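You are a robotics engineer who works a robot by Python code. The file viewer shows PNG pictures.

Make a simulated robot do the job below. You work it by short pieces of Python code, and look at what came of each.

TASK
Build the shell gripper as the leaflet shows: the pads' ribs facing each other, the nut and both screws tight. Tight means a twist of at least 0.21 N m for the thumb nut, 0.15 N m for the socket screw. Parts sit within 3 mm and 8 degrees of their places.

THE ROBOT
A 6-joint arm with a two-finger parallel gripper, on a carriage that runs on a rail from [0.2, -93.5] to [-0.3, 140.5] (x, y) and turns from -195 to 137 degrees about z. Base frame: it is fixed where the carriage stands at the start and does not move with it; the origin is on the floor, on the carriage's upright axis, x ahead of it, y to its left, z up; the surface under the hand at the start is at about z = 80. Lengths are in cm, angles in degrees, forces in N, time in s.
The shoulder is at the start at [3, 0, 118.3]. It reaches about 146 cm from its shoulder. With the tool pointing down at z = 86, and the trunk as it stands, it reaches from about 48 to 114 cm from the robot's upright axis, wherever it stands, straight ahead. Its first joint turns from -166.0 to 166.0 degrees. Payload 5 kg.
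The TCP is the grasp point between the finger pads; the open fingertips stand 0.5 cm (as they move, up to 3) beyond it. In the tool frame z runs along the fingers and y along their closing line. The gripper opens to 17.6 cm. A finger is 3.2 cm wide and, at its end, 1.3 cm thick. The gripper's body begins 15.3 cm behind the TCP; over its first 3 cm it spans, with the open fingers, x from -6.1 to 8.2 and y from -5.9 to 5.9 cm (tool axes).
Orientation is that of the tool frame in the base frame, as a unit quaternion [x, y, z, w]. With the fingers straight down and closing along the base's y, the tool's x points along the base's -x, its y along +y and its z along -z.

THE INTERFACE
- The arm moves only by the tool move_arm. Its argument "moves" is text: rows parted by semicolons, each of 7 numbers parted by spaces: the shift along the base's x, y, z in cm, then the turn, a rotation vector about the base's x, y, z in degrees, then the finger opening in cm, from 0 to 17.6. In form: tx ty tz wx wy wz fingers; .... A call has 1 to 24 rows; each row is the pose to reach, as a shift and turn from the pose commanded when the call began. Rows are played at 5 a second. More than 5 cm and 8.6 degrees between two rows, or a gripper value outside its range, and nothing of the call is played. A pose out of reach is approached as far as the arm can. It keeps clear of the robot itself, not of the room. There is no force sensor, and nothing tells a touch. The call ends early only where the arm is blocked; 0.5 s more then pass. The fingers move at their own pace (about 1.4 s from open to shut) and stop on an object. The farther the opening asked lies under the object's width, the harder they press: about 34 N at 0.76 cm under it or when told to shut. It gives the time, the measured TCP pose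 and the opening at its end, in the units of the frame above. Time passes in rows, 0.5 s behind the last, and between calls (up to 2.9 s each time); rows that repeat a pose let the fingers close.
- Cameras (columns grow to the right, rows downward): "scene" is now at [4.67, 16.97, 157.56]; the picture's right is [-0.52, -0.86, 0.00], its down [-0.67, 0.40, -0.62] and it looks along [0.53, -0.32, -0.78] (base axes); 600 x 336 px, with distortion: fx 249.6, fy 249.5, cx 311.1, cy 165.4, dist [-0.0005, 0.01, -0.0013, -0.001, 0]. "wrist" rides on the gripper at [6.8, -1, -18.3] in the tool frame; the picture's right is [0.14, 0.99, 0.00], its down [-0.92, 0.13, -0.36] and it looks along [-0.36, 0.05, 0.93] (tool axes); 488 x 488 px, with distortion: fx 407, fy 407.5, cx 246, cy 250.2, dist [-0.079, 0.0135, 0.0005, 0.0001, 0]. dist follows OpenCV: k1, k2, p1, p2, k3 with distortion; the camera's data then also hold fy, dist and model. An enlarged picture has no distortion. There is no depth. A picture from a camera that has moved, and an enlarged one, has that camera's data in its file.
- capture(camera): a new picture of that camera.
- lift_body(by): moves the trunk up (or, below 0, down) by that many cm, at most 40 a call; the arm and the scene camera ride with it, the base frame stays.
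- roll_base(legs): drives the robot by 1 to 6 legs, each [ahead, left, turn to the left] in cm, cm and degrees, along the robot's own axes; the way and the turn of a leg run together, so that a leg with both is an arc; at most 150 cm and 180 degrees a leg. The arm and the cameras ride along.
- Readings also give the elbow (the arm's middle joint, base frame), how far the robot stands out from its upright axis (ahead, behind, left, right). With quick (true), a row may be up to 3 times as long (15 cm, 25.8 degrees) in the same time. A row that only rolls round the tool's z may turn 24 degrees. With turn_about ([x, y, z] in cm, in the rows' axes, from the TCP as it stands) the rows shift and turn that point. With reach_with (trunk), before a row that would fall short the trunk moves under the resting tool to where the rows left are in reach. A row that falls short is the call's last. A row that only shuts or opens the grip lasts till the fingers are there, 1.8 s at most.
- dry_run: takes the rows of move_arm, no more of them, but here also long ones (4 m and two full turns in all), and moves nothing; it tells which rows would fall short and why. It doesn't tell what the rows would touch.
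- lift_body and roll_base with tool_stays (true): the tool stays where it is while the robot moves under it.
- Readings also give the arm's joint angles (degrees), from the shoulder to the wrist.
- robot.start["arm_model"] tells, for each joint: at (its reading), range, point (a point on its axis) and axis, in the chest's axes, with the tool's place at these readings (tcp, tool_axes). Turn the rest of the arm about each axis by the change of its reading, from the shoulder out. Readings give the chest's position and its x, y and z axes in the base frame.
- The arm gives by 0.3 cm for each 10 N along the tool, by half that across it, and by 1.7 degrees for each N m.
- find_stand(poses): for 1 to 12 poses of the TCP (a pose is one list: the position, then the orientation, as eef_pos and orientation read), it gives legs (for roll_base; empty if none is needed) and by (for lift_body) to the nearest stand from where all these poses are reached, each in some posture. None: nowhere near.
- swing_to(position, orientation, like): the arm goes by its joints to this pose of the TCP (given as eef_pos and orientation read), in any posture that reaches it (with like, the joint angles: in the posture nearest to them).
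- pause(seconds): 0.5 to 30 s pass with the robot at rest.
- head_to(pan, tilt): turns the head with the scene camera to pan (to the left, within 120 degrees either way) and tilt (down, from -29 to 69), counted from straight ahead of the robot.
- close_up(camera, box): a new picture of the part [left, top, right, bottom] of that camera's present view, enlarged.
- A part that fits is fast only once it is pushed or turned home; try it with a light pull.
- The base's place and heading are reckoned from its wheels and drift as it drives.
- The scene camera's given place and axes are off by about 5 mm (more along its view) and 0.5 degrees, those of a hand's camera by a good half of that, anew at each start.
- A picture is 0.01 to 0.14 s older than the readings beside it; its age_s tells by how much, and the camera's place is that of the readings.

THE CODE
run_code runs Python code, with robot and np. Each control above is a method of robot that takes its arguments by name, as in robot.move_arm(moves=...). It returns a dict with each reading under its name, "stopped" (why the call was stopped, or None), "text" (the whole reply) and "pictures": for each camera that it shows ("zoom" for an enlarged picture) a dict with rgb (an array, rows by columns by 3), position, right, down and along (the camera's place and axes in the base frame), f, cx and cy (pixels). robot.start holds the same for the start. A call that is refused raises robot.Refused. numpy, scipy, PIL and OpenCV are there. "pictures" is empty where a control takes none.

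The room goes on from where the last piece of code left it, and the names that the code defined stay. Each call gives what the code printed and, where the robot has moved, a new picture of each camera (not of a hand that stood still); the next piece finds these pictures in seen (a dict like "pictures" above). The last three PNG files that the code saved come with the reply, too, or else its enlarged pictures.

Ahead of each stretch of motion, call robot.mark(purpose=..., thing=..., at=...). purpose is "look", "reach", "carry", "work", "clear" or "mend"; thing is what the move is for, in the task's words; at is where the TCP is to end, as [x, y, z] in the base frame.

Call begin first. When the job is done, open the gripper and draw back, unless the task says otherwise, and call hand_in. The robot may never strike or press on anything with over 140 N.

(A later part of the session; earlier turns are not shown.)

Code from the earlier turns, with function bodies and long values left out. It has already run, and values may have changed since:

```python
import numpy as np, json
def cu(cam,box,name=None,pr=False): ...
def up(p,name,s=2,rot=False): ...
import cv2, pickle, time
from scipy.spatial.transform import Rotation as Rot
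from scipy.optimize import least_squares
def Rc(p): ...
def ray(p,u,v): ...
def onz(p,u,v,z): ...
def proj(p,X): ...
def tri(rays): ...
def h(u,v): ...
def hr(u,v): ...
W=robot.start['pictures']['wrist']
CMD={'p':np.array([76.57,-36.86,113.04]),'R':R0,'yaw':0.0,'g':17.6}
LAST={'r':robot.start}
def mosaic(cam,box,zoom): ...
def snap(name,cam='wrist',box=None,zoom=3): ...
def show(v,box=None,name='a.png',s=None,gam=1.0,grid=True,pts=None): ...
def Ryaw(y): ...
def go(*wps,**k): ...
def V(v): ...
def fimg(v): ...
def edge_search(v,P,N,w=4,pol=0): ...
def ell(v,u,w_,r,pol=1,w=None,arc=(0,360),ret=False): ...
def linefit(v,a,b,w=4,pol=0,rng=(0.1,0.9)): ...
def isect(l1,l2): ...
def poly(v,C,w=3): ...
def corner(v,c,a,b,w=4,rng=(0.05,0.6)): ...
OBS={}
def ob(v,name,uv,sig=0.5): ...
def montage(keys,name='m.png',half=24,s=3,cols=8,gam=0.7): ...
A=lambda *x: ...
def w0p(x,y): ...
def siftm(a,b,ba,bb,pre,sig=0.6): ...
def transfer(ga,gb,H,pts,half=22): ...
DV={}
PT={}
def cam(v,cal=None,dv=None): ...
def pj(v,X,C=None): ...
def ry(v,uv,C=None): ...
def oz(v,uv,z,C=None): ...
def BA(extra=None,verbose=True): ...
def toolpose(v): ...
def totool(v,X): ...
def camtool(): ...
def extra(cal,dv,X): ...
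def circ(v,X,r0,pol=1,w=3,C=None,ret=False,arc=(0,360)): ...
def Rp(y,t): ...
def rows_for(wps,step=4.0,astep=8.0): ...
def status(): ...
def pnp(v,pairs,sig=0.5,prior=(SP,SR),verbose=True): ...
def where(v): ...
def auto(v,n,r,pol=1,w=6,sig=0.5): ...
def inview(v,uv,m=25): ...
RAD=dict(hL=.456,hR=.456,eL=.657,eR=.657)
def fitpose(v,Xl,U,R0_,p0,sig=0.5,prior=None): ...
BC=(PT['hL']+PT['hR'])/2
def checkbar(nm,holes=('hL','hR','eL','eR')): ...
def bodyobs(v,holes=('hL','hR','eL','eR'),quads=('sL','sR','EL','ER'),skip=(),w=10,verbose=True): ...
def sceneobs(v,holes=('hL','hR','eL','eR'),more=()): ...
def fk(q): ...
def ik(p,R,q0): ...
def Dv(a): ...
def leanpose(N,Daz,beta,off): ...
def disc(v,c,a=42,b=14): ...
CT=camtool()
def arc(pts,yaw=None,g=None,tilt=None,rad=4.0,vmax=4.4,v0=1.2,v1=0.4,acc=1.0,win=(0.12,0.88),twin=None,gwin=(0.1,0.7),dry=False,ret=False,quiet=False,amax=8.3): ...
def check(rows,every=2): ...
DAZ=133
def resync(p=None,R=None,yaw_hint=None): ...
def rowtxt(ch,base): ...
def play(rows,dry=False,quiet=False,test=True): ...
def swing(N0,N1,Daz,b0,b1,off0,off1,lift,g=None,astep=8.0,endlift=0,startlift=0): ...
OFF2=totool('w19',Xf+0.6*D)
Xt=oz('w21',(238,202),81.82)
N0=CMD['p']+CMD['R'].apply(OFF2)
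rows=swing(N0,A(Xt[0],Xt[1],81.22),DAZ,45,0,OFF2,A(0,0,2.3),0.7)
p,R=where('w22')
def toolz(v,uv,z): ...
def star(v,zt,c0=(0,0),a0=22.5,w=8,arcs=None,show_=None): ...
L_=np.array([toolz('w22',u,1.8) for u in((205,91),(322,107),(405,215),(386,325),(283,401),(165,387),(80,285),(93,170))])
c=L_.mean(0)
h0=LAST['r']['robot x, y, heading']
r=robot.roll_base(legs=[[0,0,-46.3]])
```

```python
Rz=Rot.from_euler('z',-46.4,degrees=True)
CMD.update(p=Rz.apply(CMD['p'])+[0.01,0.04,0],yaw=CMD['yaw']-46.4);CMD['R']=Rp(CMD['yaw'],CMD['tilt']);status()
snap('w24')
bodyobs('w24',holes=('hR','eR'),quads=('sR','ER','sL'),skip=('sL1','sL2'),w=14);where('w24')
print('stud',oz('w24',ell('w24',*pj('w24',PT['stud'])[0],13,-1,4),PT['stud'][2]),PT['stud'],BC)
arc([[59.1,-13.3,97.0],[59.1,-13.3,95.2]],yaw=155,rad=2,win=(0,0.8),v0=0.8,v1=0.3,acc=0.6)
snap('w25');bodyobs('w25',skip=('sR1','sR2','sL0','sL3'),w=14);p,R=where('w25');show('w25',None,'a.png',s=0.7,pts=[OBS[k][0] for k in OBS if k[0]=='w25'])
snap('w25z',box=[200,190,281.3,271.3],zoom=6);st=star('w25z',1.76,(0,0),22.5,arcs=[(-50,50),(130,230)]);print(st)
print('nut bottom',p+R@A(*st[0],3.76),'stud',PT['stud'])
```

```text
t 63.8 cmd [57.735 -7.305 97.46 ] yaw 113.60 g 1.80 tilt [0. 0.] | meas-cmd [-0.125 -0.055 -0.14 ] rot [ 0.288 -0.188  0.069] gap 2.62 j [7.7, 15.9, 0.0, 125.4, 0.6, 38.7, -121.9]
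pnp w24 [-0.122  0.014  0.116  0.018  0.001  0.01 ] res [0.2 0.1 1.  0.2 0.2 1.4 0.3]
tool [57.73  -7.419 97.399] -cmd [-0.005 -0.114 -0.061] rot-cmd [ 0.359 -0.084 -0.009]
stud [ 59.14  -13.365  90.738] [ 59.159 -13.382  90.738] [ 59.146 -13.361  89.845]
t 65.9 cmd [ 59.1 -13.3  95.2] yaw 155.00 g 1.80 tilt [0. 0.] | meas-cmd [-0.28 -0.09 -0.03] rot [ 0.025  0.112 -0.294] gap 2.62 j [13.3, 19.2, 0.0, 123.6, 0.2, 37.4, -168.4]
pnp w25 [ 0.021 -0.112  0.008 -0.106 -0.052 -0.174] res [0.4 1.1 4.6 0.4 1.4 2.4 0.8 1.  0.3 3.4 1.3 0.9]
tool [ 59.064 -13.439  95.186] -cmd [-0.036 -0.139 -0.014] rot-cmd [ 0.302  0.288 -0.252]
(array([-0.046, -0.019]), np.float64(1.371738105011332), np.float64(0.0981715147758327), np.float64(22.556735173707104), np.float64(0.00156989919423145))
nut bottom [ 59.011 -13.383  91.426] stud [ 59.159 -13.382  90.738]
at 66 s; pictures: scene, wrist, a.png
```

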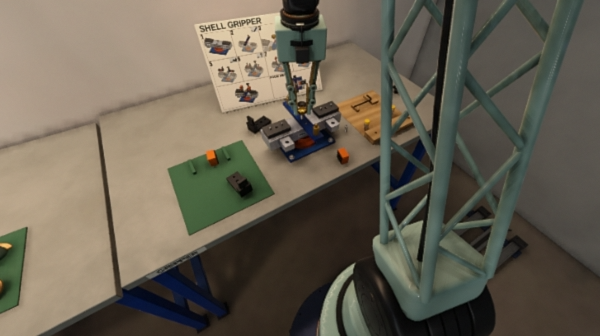

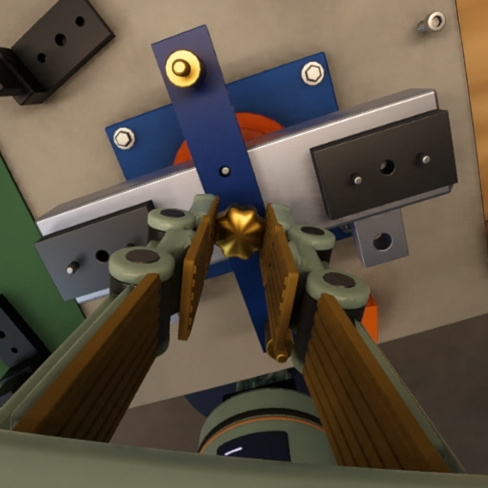

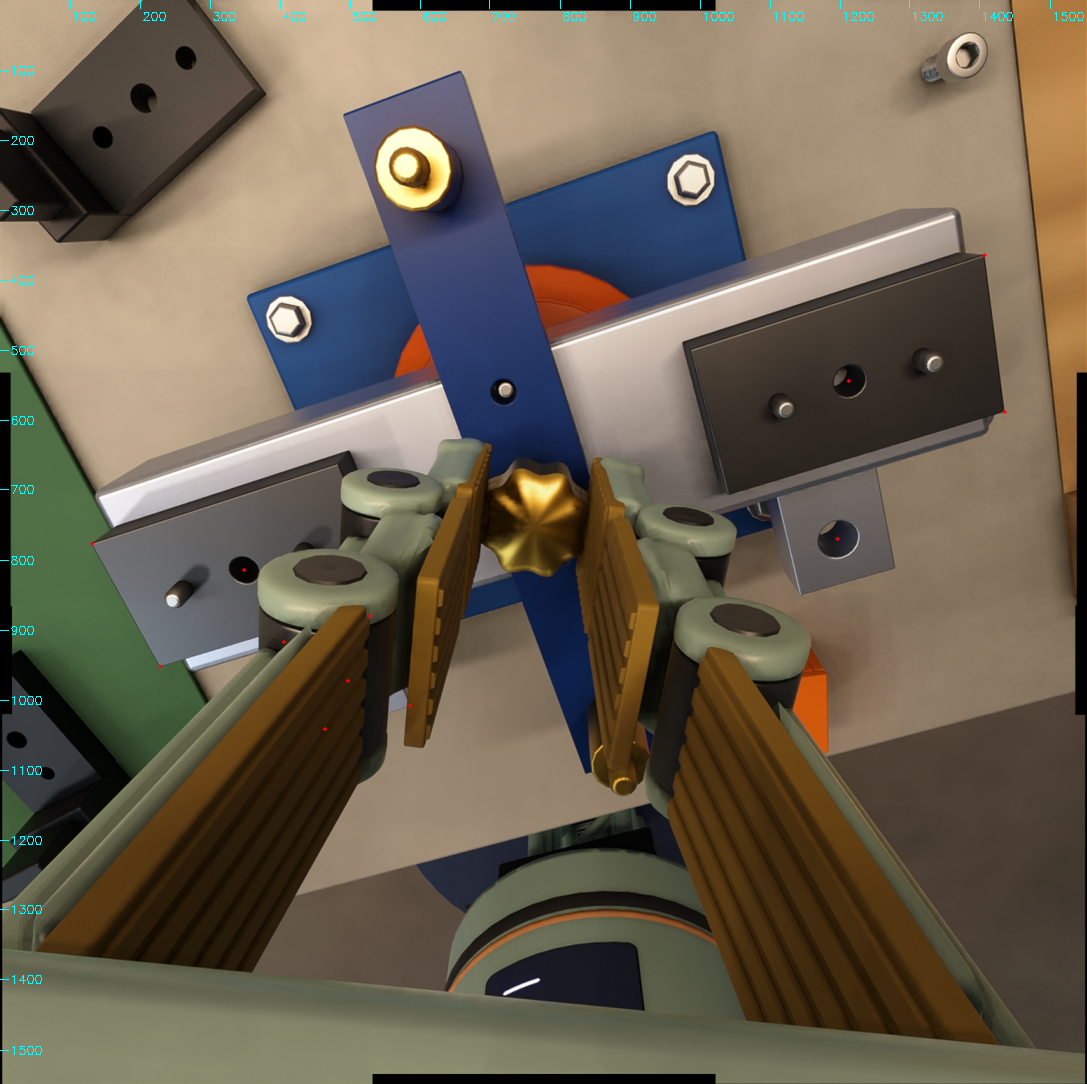

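```python
def fmask(v,held=None,margin=10):
    v=V(v);g=v['gap'];m=np.zeros(v['rgb'].shape[:2],np.uint8)
    def add(P): cv2.fillConvexPoly(m,cv2.convexHull(np.round(pj(v,np.array(P),CT)).astype(np.int32)),1)
    box=lambda xs,ys,zs:[(x,y,z) for x in xs for y in ys for z in zs]
    th=np.linspace(0,6.28,16)
    for s in(-1,1):
        add(box((-1.6,1.6),(s*g/2,s*(g/2+1.4)),(-6.5,3)))
        for zc,r in((-2.15,1.15),(-6.9,1.25)): add([(x,s*(g/2+1.65)+r*np.cos(t),zc+r*np.sin(t)) for x in(-1.9,1.9) for t in th])
        add(box((-1.7,1.7),(s*(g/2+0.3),s*(g/2+2.6)),(-7,))+box((-1.7,1.7),(s*2.3,s*5),(-14,)))
    vv=(np.arange(m.shape[0])-v['cy'])/v['f'];m[vv>0.45]=1
    if held is not None:
        for hb in held: add(box(*hb))
    m[v['rgb'].max(2)==0]=1
    return cv2.dilate(m,np.ones((2*margin+1,)*2,np.uint8))
def vis(m,P):
    P=np.atleast_2d(P);i=np.round(P).astype(int);ok=(i[:,0]>5)&(i[:,1]>5)&(i[:,0]<m.shape[1]-5)&(i[:,1]<m.shape[0]-5)
    ok[ok]=m[i[ok,1],i[ok,0]]==0;return ok
QUADS={q:np.array([PT[q+str(i)] for i in range(4)]) for q in('sL','sR','EL','ER')}
CIRC={n:(PT[n].copy(),RAD[n]) for n in RAD}
def loc(v,held=None,quads=None,circs=None,w0=12,out=None,prior=(0.1,0.1),occ=(),verbose=True):
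    nm=V(v)['name'];m=fmask(v,held);quads=QUADS if quads is None else {q:QUADS[q] for q in quads};circs=CIRC if circs is None else {q:CIRC[q] for q in circs}
    DV[nm]=np.zeros(6)
    for P in occ: cv2.fillConvexPoly(m,cv2.convexHull(np.round(pj(v,np.array(P))).astype(np.int32)),1)
    th=np.linspace(0,2*np.pi,40,endpoint=False);Xs=[];Ts=[];Ks=[]
    for n,(c,r) in circs.items():
        Xs.append(c+r*np.c_[np.cos(th),np.sin(th),0*th]);Ts.append(np.c_[-np.sin(th),np.cos(th),0*th]);Ks+=[0]*40
    for q,C in quads.items():
        for i in range(len(C)):
            a,b=C[i],C[(i+1)%len(C)];t=np.linspace(0.06,0.94,16)[:,None];Xs.append(a+(b-a)*t);Ts.append(np.tile((b-a)/np.linalg.norm(b-a),(16,1)));Ks+=[1]*16
    X=np.vstack(Xs);T=np.vstack(Ts);K=np.array(Ks)
    for w,use in((w0,0),(w0*0.5,0),(3.5,1),(2.5,1),(2,1)):
        P=pj(v,X);Tt=pj(v,X+T*0.01)-P;N=np.c_[Tt[:,1],-Tt[:,0]];N/=np.linalg.norm(N,axis=1)[:,None]
        ok=vis(m,P)
        if not use and (ok&(K==0)).sum()>30: ok&=K==0
        E,s=edge_search(v,P[ok],N[ok],w);g=s>2;E=E[g];Xo=X[ok][g];No=N[ok][g]
        fs=max(0.5,w/5)
        def res(d):
            e=((pj(v,Xo,cam(v,None,{nm:d}))-E)*No).sum(1)/fs;return np.r_[np.sign(e)*np.sqrt(np.log1p(e*e))*0.5*(0.5/fs)**0,d[:3]/prior[0],d[3:]/prior[1]]
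        DV[nm]=least_squares(res,DV[nm]+1e-4).x
    e=((pj(v,Xo)-E)*No).sum(1)
    if verbose: print('loc',nm,DV[nm],'n',len(e),'med %.2f'%np.median(np.abs(e)),'in %.2f'%(np.abs(e)<1).mean())
    if out: show(v,None,out,s=0.7,pts=[(*p_,255,0,0) if abs(x)>1 else (*p_,0,255,0) for p_,x in zip(E,e)])
    return where(v) if verbose else toolpose(v)
NUTH=[((-1.6,1.6),(-1.5,1.5),(1.6,3.8))]
for v in('w24','w25'):
    for k in [k for k in OBS if k[0]==v]: del OBS[k]
p,R=loc('w25',NUTH,out='a.png')
print('nut bottom',p+R@A(*st[0],3.76),'stud',PT['stud'],BC)
for v in('w5','w7','w8','w24'): loc(v,[((-11,11),(-1.7,1.7),(1.9,3.2))] if v!='w24' else NUTH)
print('stud in w24',oz('w24',ell('w24',*pj('w24',PT['stud'])[0],13,-1,4),PT['stud'][2]))
```

```text
loc w25 [ 0.037 -0.048  0.004  0.078 -0.149 -0.138] n 228 med 0.28 in 0.73
tool [ 59.069 -13.423  95.191] -cmd [-0.031 -0.123 -0.009] rot-cmd [ 0.321  0.089 -0.321]
nut bottom [ 59.029 -13.365  91.431] stud [ 59.159 -13.382  90.738] [ 59.146 -13.361  89.845]
loc w5 [-0.086 -0.092  0.023  0.019  0.024  0.021] n 371 med 0.17 in 0.98
tool [ 59.495 -13.375  95.117] -cmd [0.385 0.025 0.117] rot-cmd [ 0.073 -0.01   0.035]
loc w7 [-0.021 -0.056 -0.097 -0.039  0.048 -0.038] n 364 med 0.19 in 0.97
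tool [ 59.14  -13.389  93.95 ] -cmd [ 0.17  -0.024 -0.05 ] rot-cmd [-0.101  0.321  0.069]
loc w8 [-0.104  0.091 -0.037  0.034  0.012 -0.036] n 362 med 0.18 in 0.97
tool [ 59.158 -13.371  92.508] -cmd [ 0.188 -0.041 -0.042] rot-cmd [-0.178 -0.024  0.081]
loc w24 [-0.119  0.016  0.115  0.009  0.014 -0.025] n 144 med 0.10 in 0.98
tool [57.722 -7.419 97.402] -cmd [-0.014 -0.114 -0.058] rot-cmd [ 0.367 -0.081  0.029]
stud in w24 [ 59.135 -13.363  90.738]
at 66 s; pictures: a.png
```

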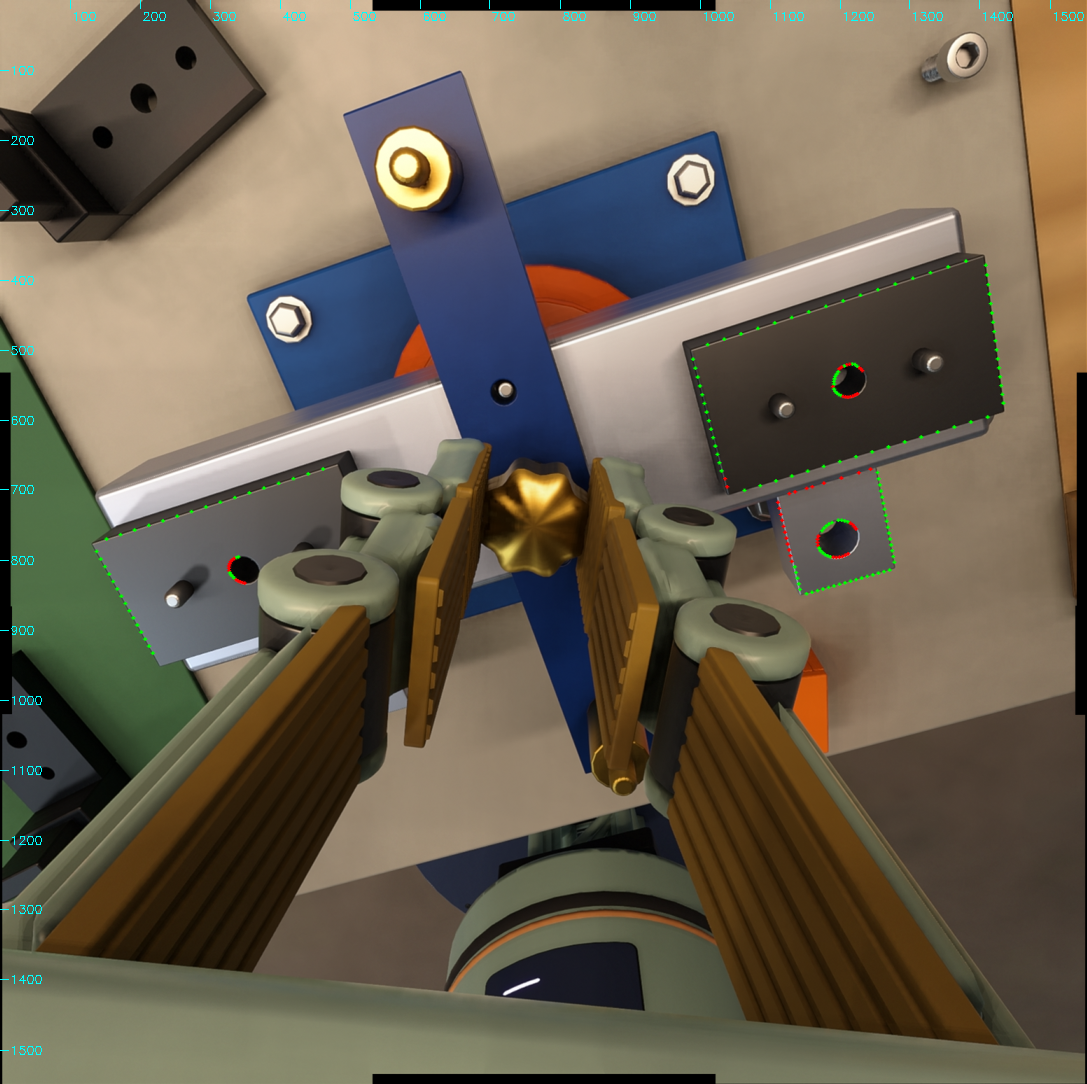

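```python
STUD=A(59.145,-13.365,90.738)
go(dict(d=[0.115,0.03,-0.3]),dict(d=[0,0,-0.3]))
snap('w26');p,R=loc('w26',NUTH);nb=p+R@A(*st[0],3.76);print('nut bottom-stud',nb-STUD)
d=STUD-nb
if np.hypot(*d[:2])<0.1:
    go(dict(d=[d[0],d[1],-0.15]),dict(d=[0,0,d[2]+0.15-0.45],n=2))
    snap('w27');p,R=loc('w27',NUTH)
    snap('w27z',box=[200,190,281.3,271.3],zoom=6);st=star('w27z',1.76,(0,0),22.5,arcs=[(-50,50),(130,230)]);print(st)
    print('nut bottom-stud',p+R@A(*st[0],3.76)-STUD)
snap('s27','scene',[255,85,355,141],6);show('s27',name='b.png',gam=0.8)
```

```text
t 66.5 cmd [ 59.215 -13.27   94.6  ] yaw 155.00 g 1.80 tilt [0. 0.] | meas-cmd [-0.175 -0.05  -0.18 ] rot [ 0.074  0.335 -0.405] gap 2.62 j [13.1, 19.8, 0.0, 123.7, 0.0, 36.8, -168.0]
loc w26 [-0.047 -0.191 -0.084  0.109 -0.162 -0.1  ] n 212 med 0.24 in 0.75
tool [ 59.254 -13.355  94.583] -cmd [ 0.039 -0.085 -0.017] rot-cmd [ 0.208  0.146 -0.345]
nut bottom-stud [0.065 0.06  0.085]
t 67.3 cmd [ 59.15  -13.33   94.065] yaw 155.00 g 1.80 tilt [0. 0.] | meas-cmd [ 0.02  -0.03   0.035] rot [ 0.087 -0.137  0.178] gap 2.62 j [13.3, 19.9, 0.0, 124.2, 0.4, 35.7, -168.9]
loc w27 [-0.004 -0.099 -0.054  0.064 -0.208 -0.069] n 212 med 0.29 in 0.73
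tool [ 59.234 -13.375  94.145] -cmd [ 0.085 -0.045  0.08 ] rot-cmd [ 0.308 -0.263  0.092]
(array([-0.047, -0.018]), np.float64(1.3719075710374746), np.float64(0.09836152943434438), np.float64(22.557637183386674), np.float64(0.0015609176411911507))
nut bottom-stud [ 0.072  0.046 -0.353]
at 67 s; pictures: scene, wrist, b.png
```

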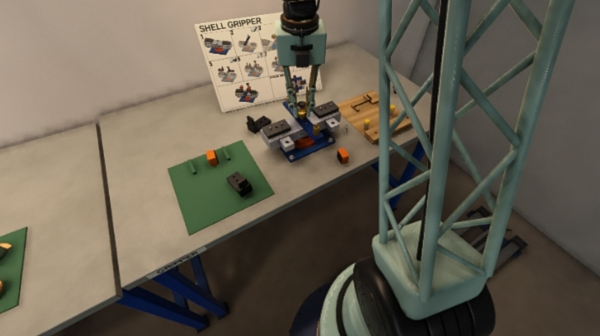

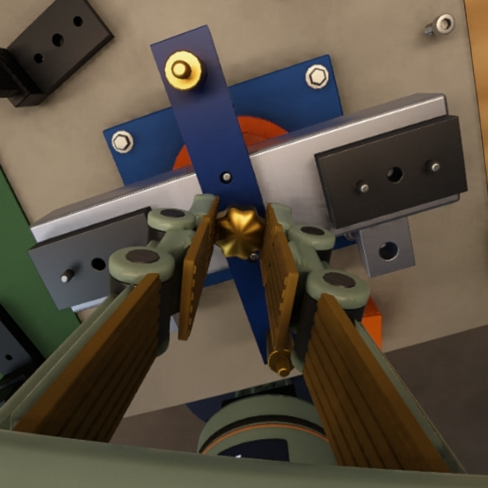

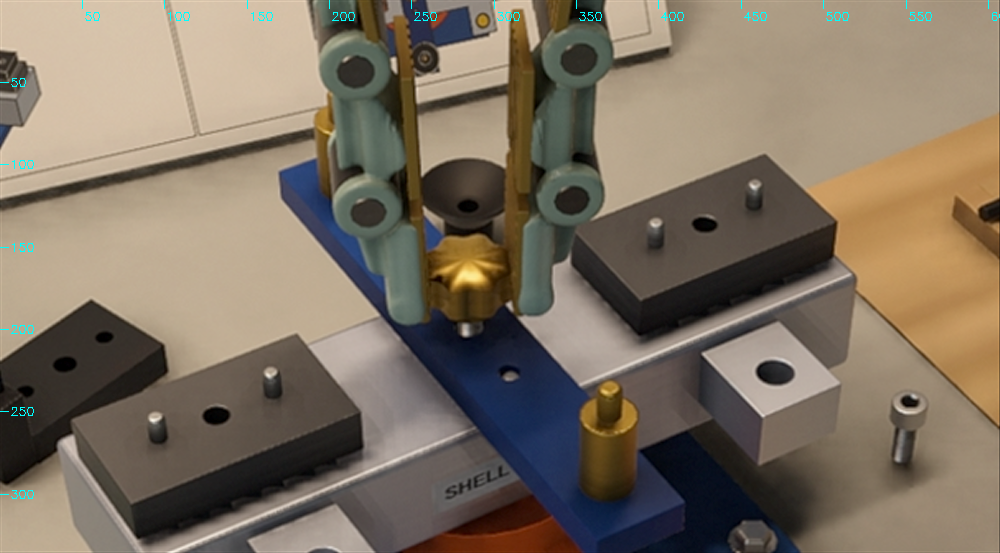

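```python
def roll(y1,g=None,quiet=True,amax=23.5):
    y0=CMD['yaw'];n=int(np.ceil(abs(y1-y0)/amax));g=CMD['g'] if g is None else g
    if n>=4:
        n=int(np.ceil(abs(y1-y0)/amax+1));w=np.r_[0.5,np.ones(n-2),0.5]
    else: w=np.ones(n)
    return [(CMD['p'].copy(),y0+(y1-y0)*f,g,CMD['tilt'].copy()) for f in np.cumsum(w)/w.sum()]
robot.mark(purpose='work',thing='thumb nut',at=[59.15,-13.37,93.3])
go(dict(d=[-0.04,-0.03,-0.15]),quiet=True)
play(roll(-160))
def nutstate(nm,zt=1.76,c0=(0,0),a0=22.5,arcs=[(-50,50),(130,230)]):
    snap(nm);p,R=loc(nm,NUTH)
    snap(nm+'z',box=[200,190,281.3,271.3],zoom=6);st=star(nm+'z',zt,c0,a0,arcs=arcs,show_='a.png')
    z2=CT[0][2]+(zt-CT[0][2])*1.3718/st[1];c=CT[0][:2]+(st[0]-CT[0][:2])*1.3718/st[1]
    top=p+R@A(*c,z2);print('nut in tool',c,round(z2,3),'ang %.2f'%st[3],'res %.4f'%st[4],'top',top,'bottom above bar %.3f'%(top[2]-2.0-89.5));return p,R,top
p,R,top=nutstate('w28')
snap('s28','scene',[255,85,355,141],6);show('s28',name='b.png',gam=0.8)
```

```text
DRY: would fall short: row 9, 10, 11, 12, 13, 14, 15 (row 9: joint 6 at its end (1 is at the shoulder); short by 0.1 cm and 163.0 degrees; another posture of the arm reaches the last pose; with reach_with the robot looks for a place from which the rows are in reach)
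Traceback (most recent call last):
  File "code56", line 10, in <module>
    play(roll(-160))
    ~~~~^^^^^^^^^^^^
  File "code42", line 16, in play
    raise RuntimeError('not in reach')
RuntimeError: not in reach
at 68 s; pictures: scene, wrist
```

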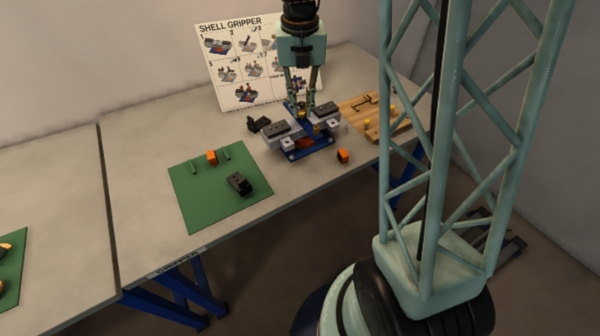

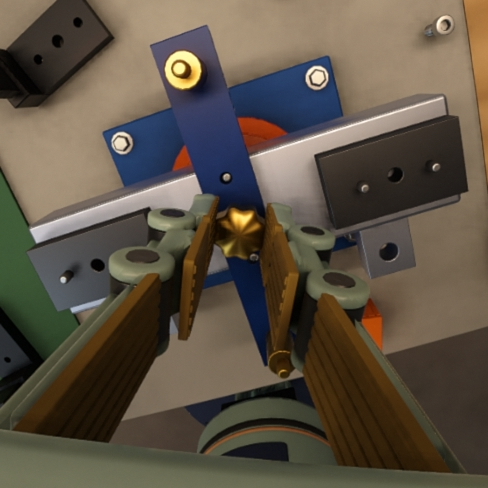

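```python
def rowtxt(ch,base):
    out=[];prev=np.zeros(3)
    for p,y,g,t in ch:
        v=(Rp(y,t)*base['R'].inv()).as_rotvec(degrees=True);a=np.linalg.norm(v)
        if a>1e-6:
            c=[v,v/a*(a-360),v/a*(a+360)];v=min(c,key=lambda u:np.linalg.norm(u-prev))
        prev=v;out.append('%.3f %.3f %.3f %.4f %.4f %.4f %.3f'%(*(p-base['p']),*v,min(max(g,0),17.6)))
    return ';'.join(out)
def nutstate(nm,zt=1.76,c0=(0,0),a0=22.5,arcs=[(-50,50),(130,230)]):
    snap(nm);p,R=loc(nm,NUTH)
    snap(nm+'z',box=[200,190,281.3,271.3],zoom=6);st=star(nm+'z',zt,c0,a0,arcs=arcs,show_='a.png')
    z2=CT[0][2]+(zt-CT[0][2])*1.3718/st[1];c=CT[0][:2]+(st[0]-CT[0][:2])*1.3718/st[1]
    top=p+R@A(*c,z2);print('nut in tool',c,round(z2,3),'ang %.2f'%st[3],'res %.4f'%st[4],'top',top,'bottom above bar %.3f'%(top[2]-2.0-89.5));return p,R,top
play(roll(-160))
p,R,top=nutstate('w28')
snap('s28','scene',[255,85,355,141],6);show('s28',name='b.png',gam=0.8)
```

```text
t 71.8 cmd [ 59.11  -13.36   93.915] yaw -160.00 g 1.80 tilt [0. 0.] | meas-cmd [ 0.04  -0.08  -0.065] rot [0.339 0.06  0.394] gap 2.62 j [13.4, 20.3, 0.0, 124.2, 0.5, 35.7, 145.8]
loc w28 [ 0.066 -0.045 -0.059  0.031 -0.164 -0.026] n 199 med 0.35 in 0.90
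tool [ 59.291 -13.369  93.785] -cmd [ 0.181 -0.009 -0.13 ] rot-cmd [0.382 0.168 0.302]
nut in tool [-0.026 -0.022] 1.786 ang 22.43 res 0.0014 top [ 59.253 -13.346  91.999] bottom above bar 0.499
at 72 s; pictures: scene, wrist, a.png, b.png
```

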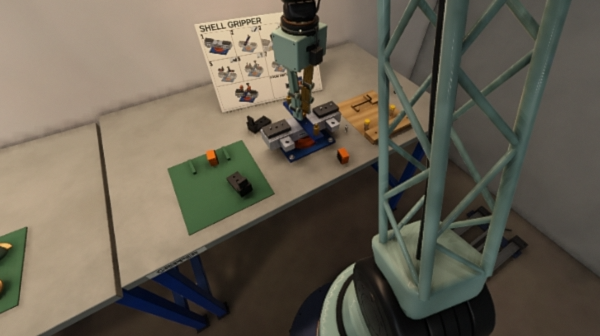

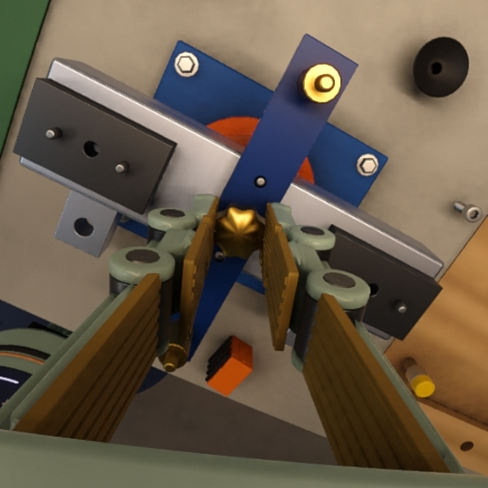

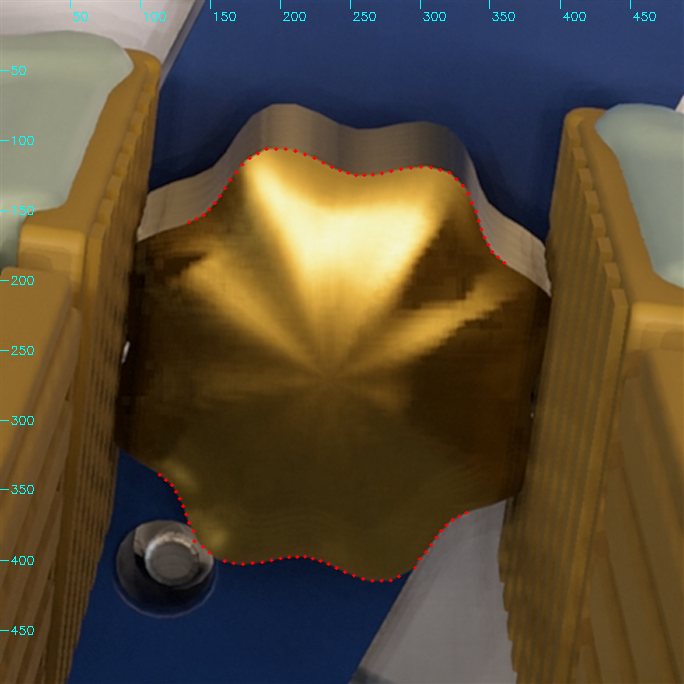

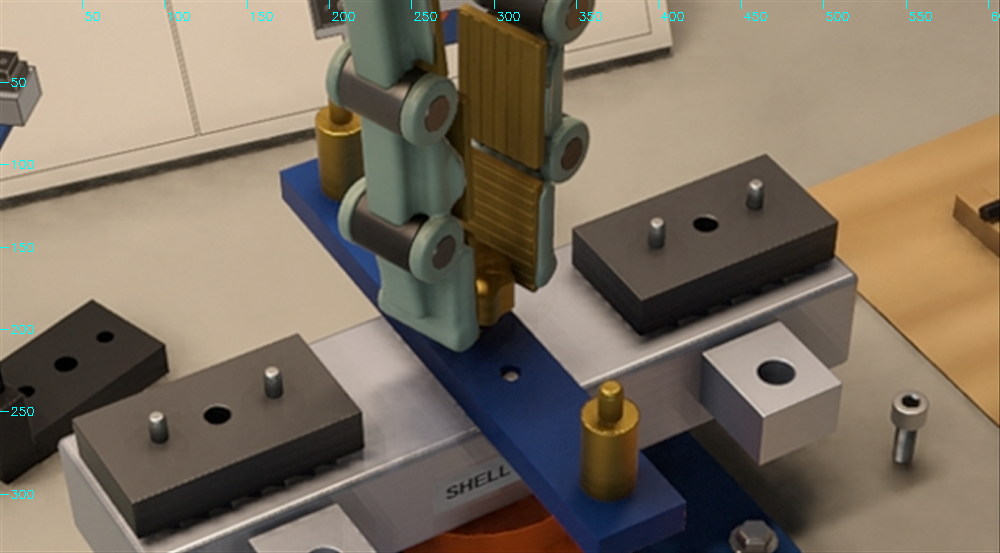

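```python
go(dict(g=3.6,d=[0,0,-0.1]),quiet=True)
play(roll(155))
p,R,top=nutstate('w29',arcs=None)
```

```text
t 76.9 cmd [ 59.11  -13.36   93.815] yaw 155.00 g 3.60 tilt [0. 0.] | meas-cmd [-0.09  -0.13  -0.115] rot [0.273 0.174 0.402] gap 3.63 j [13.4, 20.3, 0.0, 124.3, 0.4, 35.7, -169.4]
loc w29 [-0.078 -0.142 -0.145  0.103 -0.042 -0.045] n 180 med 0.39 in 0.70
tool [ 59.135 -13.468  93.729] -cmd [ 0.025 -0.108 -0.086] rot-cmd [0.304 0.14  0.463]
nut in tool [ 0.073 -0.106] 1.78 ang 23.40 res 0.0022 top [ 59.241 -13.393  91.949] bottom above bar 0.449
at 77 s; pictures: scene, wrist, a.png
```

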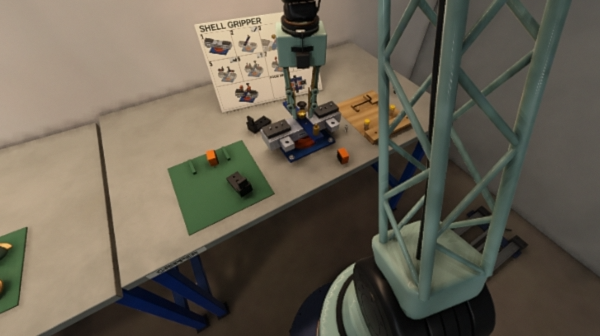

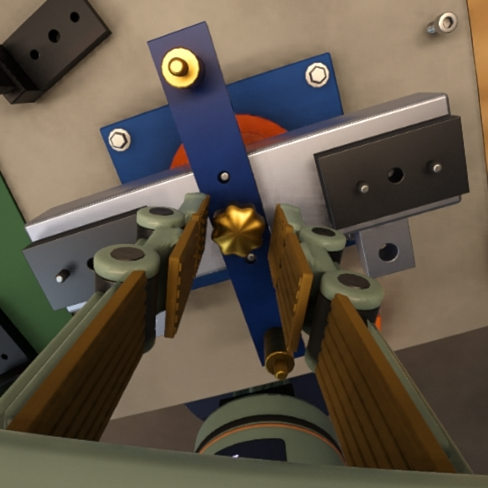

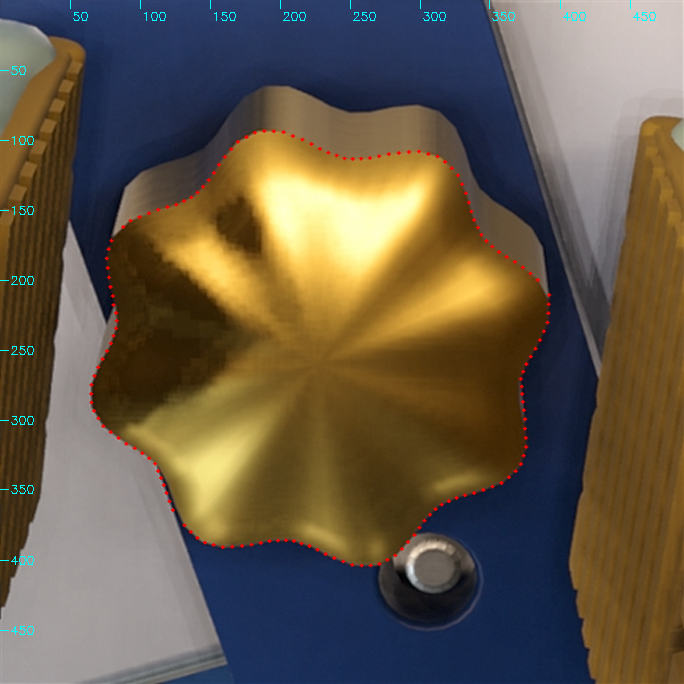

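```python
go(dict(d=R@A(-0.02,-0.09,0.15),g=2.25),dict(d=[0,0,-0.1]),quiet=True)
play(roll(-115))
p,R,top=nutstate('w30')
```

```text
t 81.3 cmd [ 59.128 -13.269  93.565] yaw -115.00 g 2.25 tilt [0. 0.] | meas-cmd [-0.028 -0.201  0.005] rot [-0.062  0.097 -0.066] gap 2.7 j [13.2, 20.4, 0.0, 124.4, -0.1, 35.4, 101.9]
loc w30 [-0.013 -0.074 -0.075 -0.116  0.112  0.089] n 272 med 0.51 in 0.86
tool [ 59.166 -13.325  93.66 ] -cmd [ 0.038 -0.056  0.095] rot-cmd [-0.222  0.058 -0.128]
nut in tool [ 0.047 -0.017] 1.77 ang 22.36 res 0.0015 top [ 59.169 -13.282  91.89 ] bottom above bar 0.390
at 81 s; pictures: scene, wrist, a.png
```

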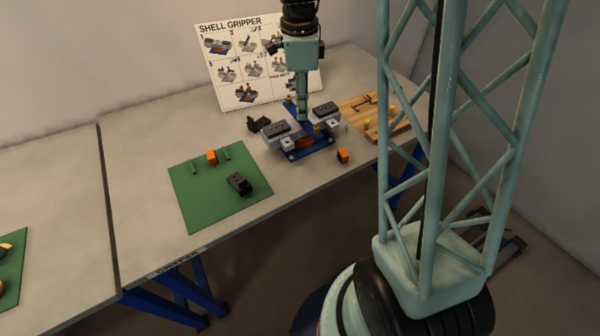

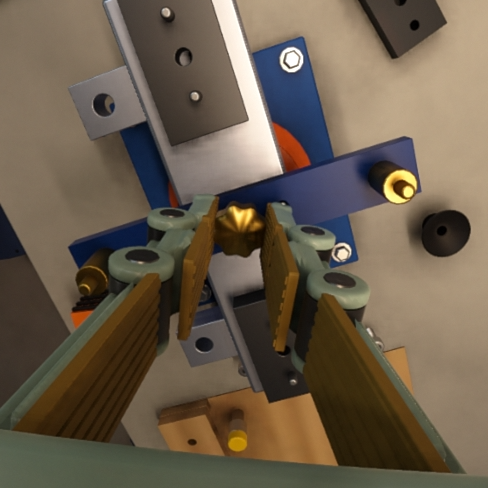

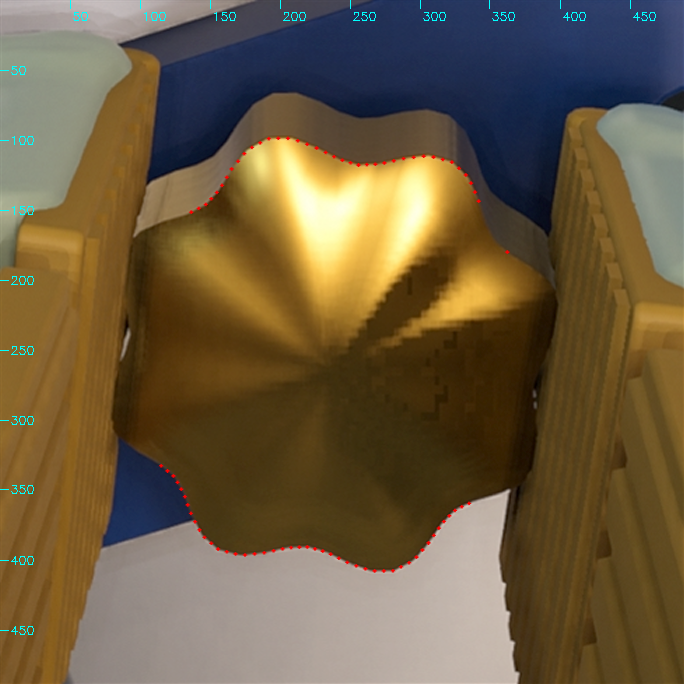

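```python
def regrip(yaw,gopen,gclose,dz,press=0.0):
    rows=[(CMD['p']+[0,0,dz],CMD['yaw'],gopen,CMD['tilt'].copy())]
    sv=CMD['p'].copy();CMD['p']=rows[0][0];rows+=roll(yaw,gopen);CMD['p']=sv
    rows+=[(rows[-1][0],yaw,gopen,CMD['tilt'].copy())]*0
    play(rows,quiet=True)
    go(dict(g=gclose),quiet=True)
play(roll(-160),quiet=True)
for i in range(2):
    regrip(155,3.6,2.25,0.0 if i==0 else -0.11)
    play(roll(-160))
    p,R,top=nutstate('w31_%d'%i)
    if top[2]-91.5<0.2: break
```

```text
t 91.8 cmd [ 59.128 -13.269  93.565] yaw -160.00 g 2.25 tilt [0. 0.] | meas-cmd [-0.008 -0.111 -0.155] rot [ 0.113  0.02  -0.303] gap 2.68 j [13.2, 20.5, 0.0, 124.5, 0.1, 35.0, 146.8]
loc w31_0 [ 0.075 -0.094 -0.014  0.016 -0.153 -0.115] n 204 med 0.33 in 0.87
tool [ 59.254 -13.377  93.403] -cmd [ 0.126 -0.108 -0.163] rot-cmd [ 0.215  0.058 -0.269]
nut in tool [ 0.007 -0.018] 1.615 ang 22.20 res 0.0015 top [ 59.253 -13.352  91.787] bottom above bar 0.287
t 101.0 cmd [ 59.128 -13.269  93.455] yaw -160.00 g 2.25 tilt [0. 0.] | meas-cmd [-0.108 -0.131 -0.155] rot [ 0.053  0.358 -0.19 ] gap 2.68 j [13.2, 20.6, 0.0, 124.3, -0.1, 35.5, 146.9]
loc w31_1 [ 0.106 -0.106 -0.029  0.068 -0.136 -0.031] n 214 med 0.37 in 0.88
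tool [ 59.2   -13.396  93.363] -cmd [ 0.072 -0.127 -0.092] rot-cmd [ 0.18   0.522 -0.186]
nut in tool [ 0.068 -0.016] 1.731 ang 22.12 res 0.0015 top [ 59.243 -13.352  91.632] bottom above bar 0.132
at 101 s; pictures: scene, wrist, a.png
```

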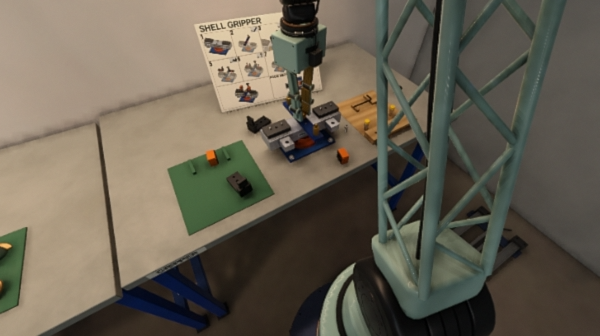

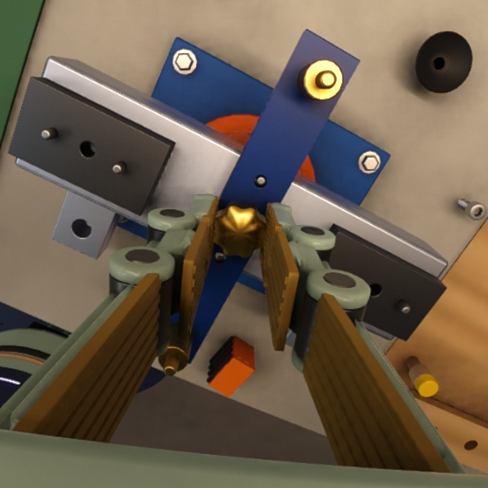

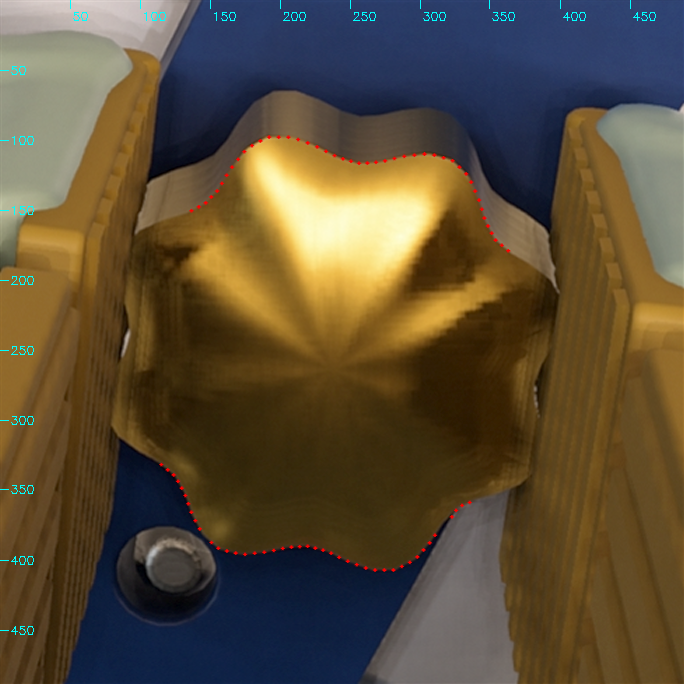

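```python
def quicknut(nm):
    snap(nm,box=[200,190,281.3,271.3],zoom=6);st=star(nm,1.75,(0,0),22.5,arcs=[(-50,50),(130,230)],show_='a.png')
    p,R=toolpose(nm);lag=(Rot.from_matrix(R)*CMD['R'].inv()).as_rotvec(degrees=True)[2];lag2=(Rot.from_quat(LAST['r']['orientation'])*CMD['R'].inv()).as_rotvec(degrees=True)[2]
    print('yaw',CMD['yaw'],'ang %.2f res %.4f r %.4f lag %.2f %.2f'%(st[3],st[4],st[1],lag,lag2),'gap',LAST['r']['finger_gap']);return st[3],(lag+lag2)/2,st[4]
def tighten(y_end,step):
    while CMD['yaw']>y_end+1:
        play(roll(max(y_end,CMD['yaw']-step)),quiet=True);a,lag,rs=quicknut('wq')
        if abs(a-22.3)>1.0 or lag>0.85 or rs>0.004: return True
    return False
regrip(155,3.6,2.25,-0.11)
done=tighten(-160,79)
print(done)
p,R,top=nutstate('w32')
```

```text
yaw 76.0 ang 22.19 res 0.0013 r 1.3691 lag -0.11 -0.06 gap 2.68
yaw -3.0 ang 22.23 res 0.0018 r 1.3695 lag -0.17 -0.21 gap 2.68
yaw -82.0 ang 22.21 res 0.0014 r 1.3690 lag -0.52 -0.54 gap 2.68
yaw -160.0 ang 22.17 res 0.0015 r 1.3726 lag -0.23 -0.30 gap 2.68
False
loc w32 [ 0.203 -0.1   -0.109  0.034 -0.146 -0.059] n 212 med 0.35 in 0.88
tool [ 59.246 -13.374  93.294] -cmd [ 0.118 -0.105 -0.051] rot-cmd [ 0.159  0.169 -0.223]
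nut in tool [ 0.016 -0.018] 1.738 ang 22.17 res 0.0016 top [ 59.25  -13.347  91.557] bottom above bar 0.057
at 112 s; pictures: scene, wrist, a.png
```

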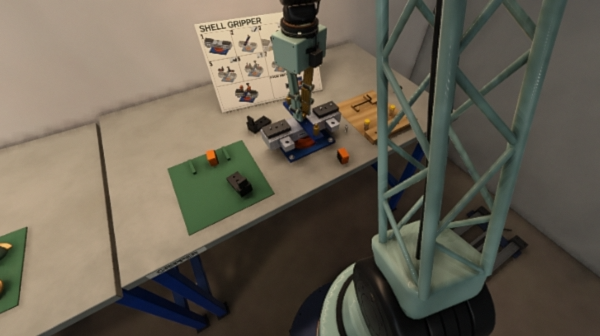

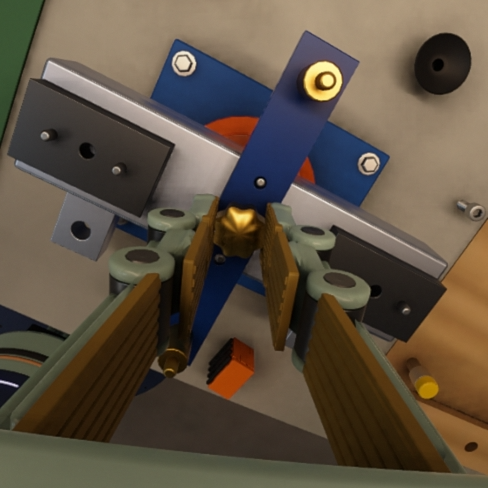

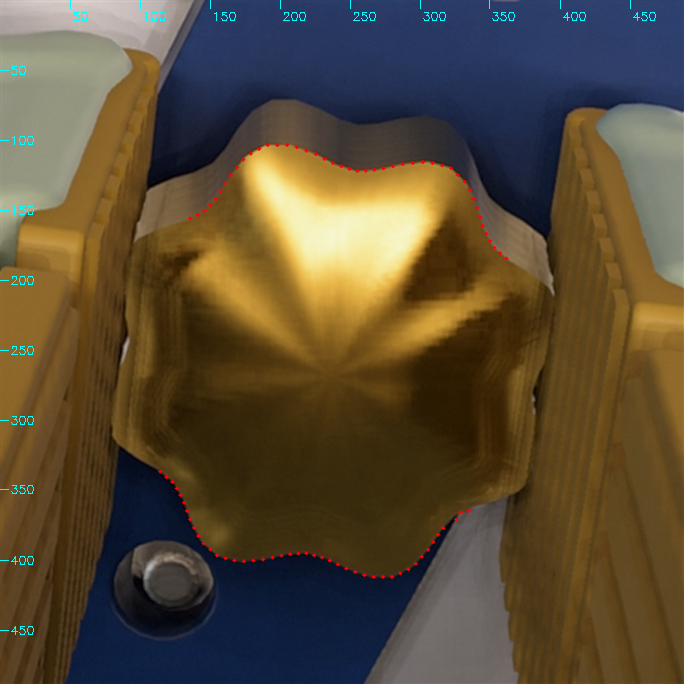

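```python
regrip(155,3.6,2.25,-0.08)
done=tighten(-160,63)
print(done);status()
p,R,top=nutstate('w33')
```

```text
yaw 92.0 ang 14.84 res 0.0012 r 1.3699 lag 0.33 0.27 gap 2.76
True
t 118.9 cmd [ 59.128 -13.269  93.265] yaw 92.00 g 2.25 tilt [0. 0.] | meas-cmd [-0.198 -0.061 -0.055] rot [ 0.247 -0.239  0.269] gap 2.76 j [13.4, 20.5, 0.0, 124.8, 0.6, 34.5, -106.4]
loc w33 [ 0.002 -0.048 -0.03  -0.14  -0.105 -0.116] n 254 med 0.20 in 0.91
tool [ 59.111 -13.432  93.324] -cmd [-0.017 -0.164  0.059] rot-cmd [ 0.529 -0.431  0.401]
nut in tool [ 0.061 -0.016] 1.777 ang 14.83 res 0.0014 top [ 59.143 -13.476  91.546] bottom above bar 0.046
at 119 s; pictures: scene, wrist, a.png
```

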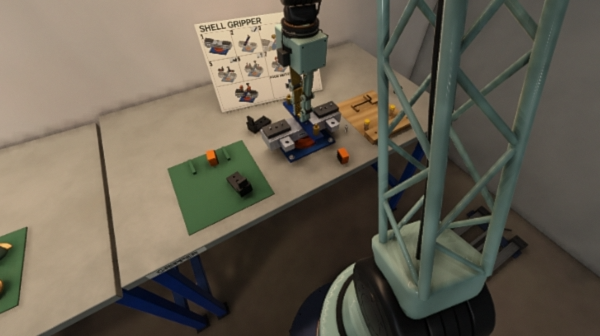

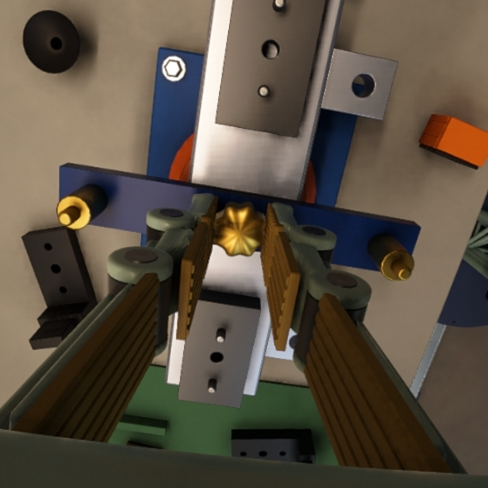

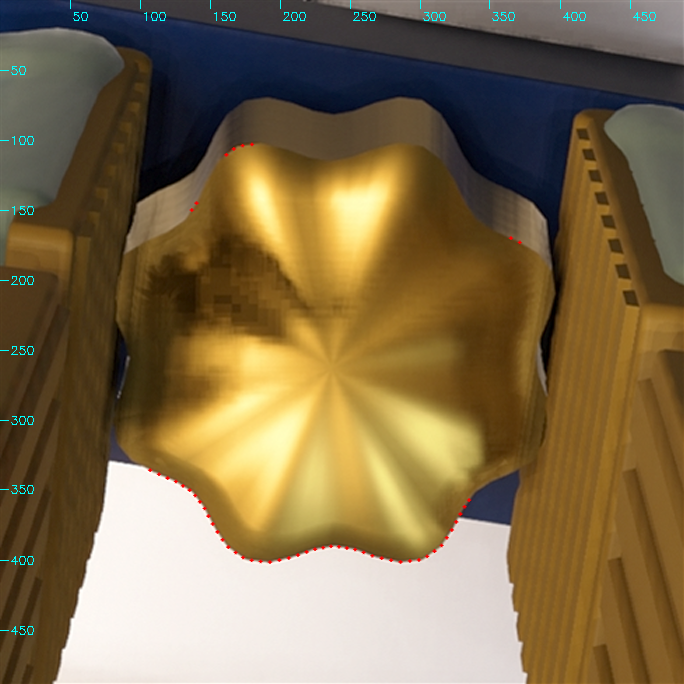

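```python
go(dict(g=1.9),quiet=True);quicknut('wq')
go(dict(yaw=86,n=2),quiet=True);a,lag,rs=quicknut('wq')
p,R,top=nutstate('w34',a0=a)
```

```text
yaw 92.0 ang 14.83 res 0.0012 r 1.3702 lag 0.13 0.11 gap 2.76
yaw 86.0 ang 14.72 res 0.0015 r 1.3695 lag 0.75 0.76 gap 2.76
loc w34 [-0.048 -0.022 -0.053 -0.206 -0.102 -0.127] n 248 med 0.18 in 0.94
tool [ 59.105 -13.427  93.322] -cmd [-0.023 -0.158  0.057] rot-cmd [ 0.454 -0.438  0.832]
nut in tool [ 0.058 -0.019] 1.784 ang 14.72 res 0.0015 top [ 59.134 -13.471  91.538] bottom above bar 0.038
at 120 s; pictures: scene, wrist, a.png
```

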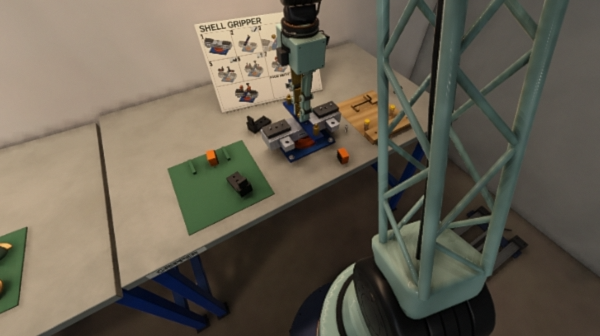

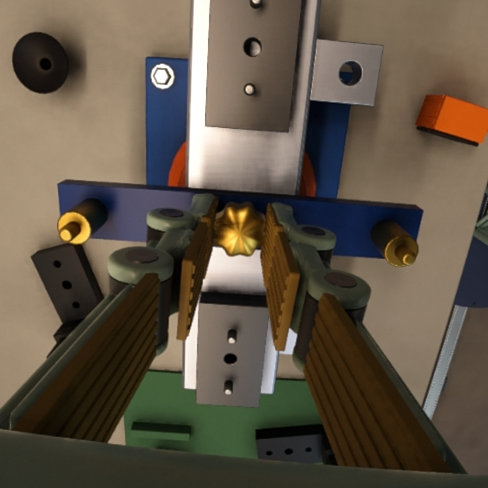

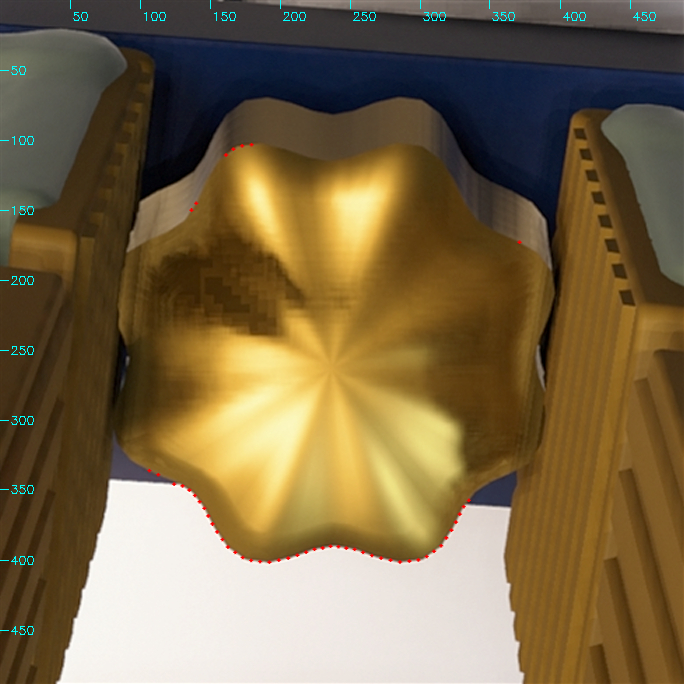

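```python
def multicirc(views,X,r,pol=0,w=4,arcs=None,occ=True,verbose=True):
    """fit one horizontal circle (centre, radius) to several views"""
    x=np.r_[X,r].astype(float);th=np.linspace(0,2*np.pi,60,endpoint=False);U=np.c_[np.cos(th),np.sin(th),0*th];T=np.c_[-np.sin(th),np.cos(th),0*th]
    ms={v:(fmask(v) if V(v)['cam']=='wrist' else np.zeros(V(v)['rgb'].shape[:2],np.uint8)) for v in views}
    for ww in(w,w*0.6,2.5,2):
        Dd=[]
        for v in views:
            P=pj(v,x[:3]+U*x[3]);N=pj(v,x[:3]+U*x[3]+T*0.01)-P;N=np.c_[N[:,1],-N[:,0]];N/=np.linalg.norm(N,axis=1)[:,None];N*=np.sign(((P-pj(v,x[:3]))*N).sum(1))[:,None]
            ok=vis(ms[v],P)
            if ok.sum()<5: continue
            E,s=edge_search(v,P[ok],N[ok],ww,pol);g=s>1.5;Dd.append((v,U[ok][g],E[g],N[ok][g]))
        rs=lambda x:[((pj(v,x[:3]+u*x[3])-E)*N).sum(1) for v,u,E,N in Dd]
        x=least_squares(lambda x_:np.r_[np.concatenate(rs(x_)),(x_[2]-X[2])*0.3],x,loss='cauchy',f_scale=max(0.4,ww/6)).x
    if verbose: print('circle',x[:3],'r %.3f'%x[3],[(d[0],len(e),round(float(np.median(np.abs(e))),2)) for d,e in zip(Dd,rs(x)) if len(e)])
    return x[:3],x[3]
CUP1,rc=multicirc(['w28','w30','w33','w34','w1','w0'],PT['cup1r'],2.0,1,8)
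multicirc(['w28','w33','w34','w1','w0'],PT['cup1h'],0.42,1,4)
PF=A(67.6,-13.33,92.1);PN=A(50.68,-13.39,92.1)
shF,_=multicirc(['w28','w25','w30','w33','w34','w24'],PF,0.95,0,8)
tpF,_=multicirc(['w28','w25','w30','w33','w34','w24'],shF+[0,0,1.15],0.26,0,4)
shN,_=multicirc(['w9','w33','w34','w24'],PN,0.95,0,8)
tpN,_=multicirc(['w9','w33','w34','w24'],shN+[0,0,1.15],0.26,0,4)
u=pj('w34',shF)[0];show('w34',[u[0]-100,u[1]-100,u[0]+140,u[1]+100],'a.png',s=3.5,gam=0.7,pts=pj('w34',[shF,tpF]))
u=pj('w28',CUP1)[0];show('w28',[u[0]-120,u[1]-120,u[0]+120,u[1]+120],'b.png',s=3,gam=0.5)
u=pj('s11',CUP1)[0];show('s11',[u[0]-40,u[1]-30,u[0]+40,u[1]+50],'c.png',s=8,gam=0.6)
print('leaflet foot',oz('s11',A(337,289)/.8,79.81),oz('s11',A(735,199)/.8,79.81))
print('cup2',tri([ry('s11',A(1035,190)/.8),ry('w0',pj('w0',onz(W,37,2,82.2),cam('w0',{'w':np.zeros(6)},{}))[0])]),oz('s11',ell('s11',1035/.8,190/.8,19,1,7),CUP1[2]))
```

```text
circle [ 73.553 -21.396  82.257] r 1.987 [('w28', 60, 0.74), ('w30', 28, 0.82), ('w33', 59, 0.12), ('w34', 57, 0.15), ('w1', 60, 0.75), ('w0', 60, 0.38)]
circle [ 73.554 -21.416  81.467] r 0.407 [('w28', 27, 0.15), ('w0', 23, 0.21)]
circle [ 67.639 -13.288  92.242] r 0.834 [('w28', 52, 0.7), ('w25', 40, 1.06), ('w30', 51, 0.57), ('w33', 55, 0.38), ('w34', 56, 0.46), ('w24', 50, 0.77)]
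circle [ 67.636 -13.292  93.345] r 0.242 [('w28', 50, 0.85), ('w25', 39, 0.59), ('w30', 57, 0.47), ('w33', 55, 0.27), ('w34', 54, 0.32), ('w24', 43, 0.61)]
circle [ 50.604 -13.346  92.184] r 0.874 [('w9', 57, 0.47), ('w33', 53, 0.46), ('w34', 56, 0.47), ('w24', 55, 0.54)]
circle [ 50.59  -13.351  93.334] r 0.275 [('w9', 47, 0.57), ('w33', 47, 0.36), ('w34', 46, 0.18), ('w24', 51, 0.87)]
leaflet foot [87.128  6.007 79.81 ] [ 80.039 -35.364  79.81 ]
cup2 (array([ 62.951, -61.463,  81.984]), [0.097, 0.097]) [ 62.774 -61.222  82.257]
at 120 s; pictures: a.png, b.png, c.png
```

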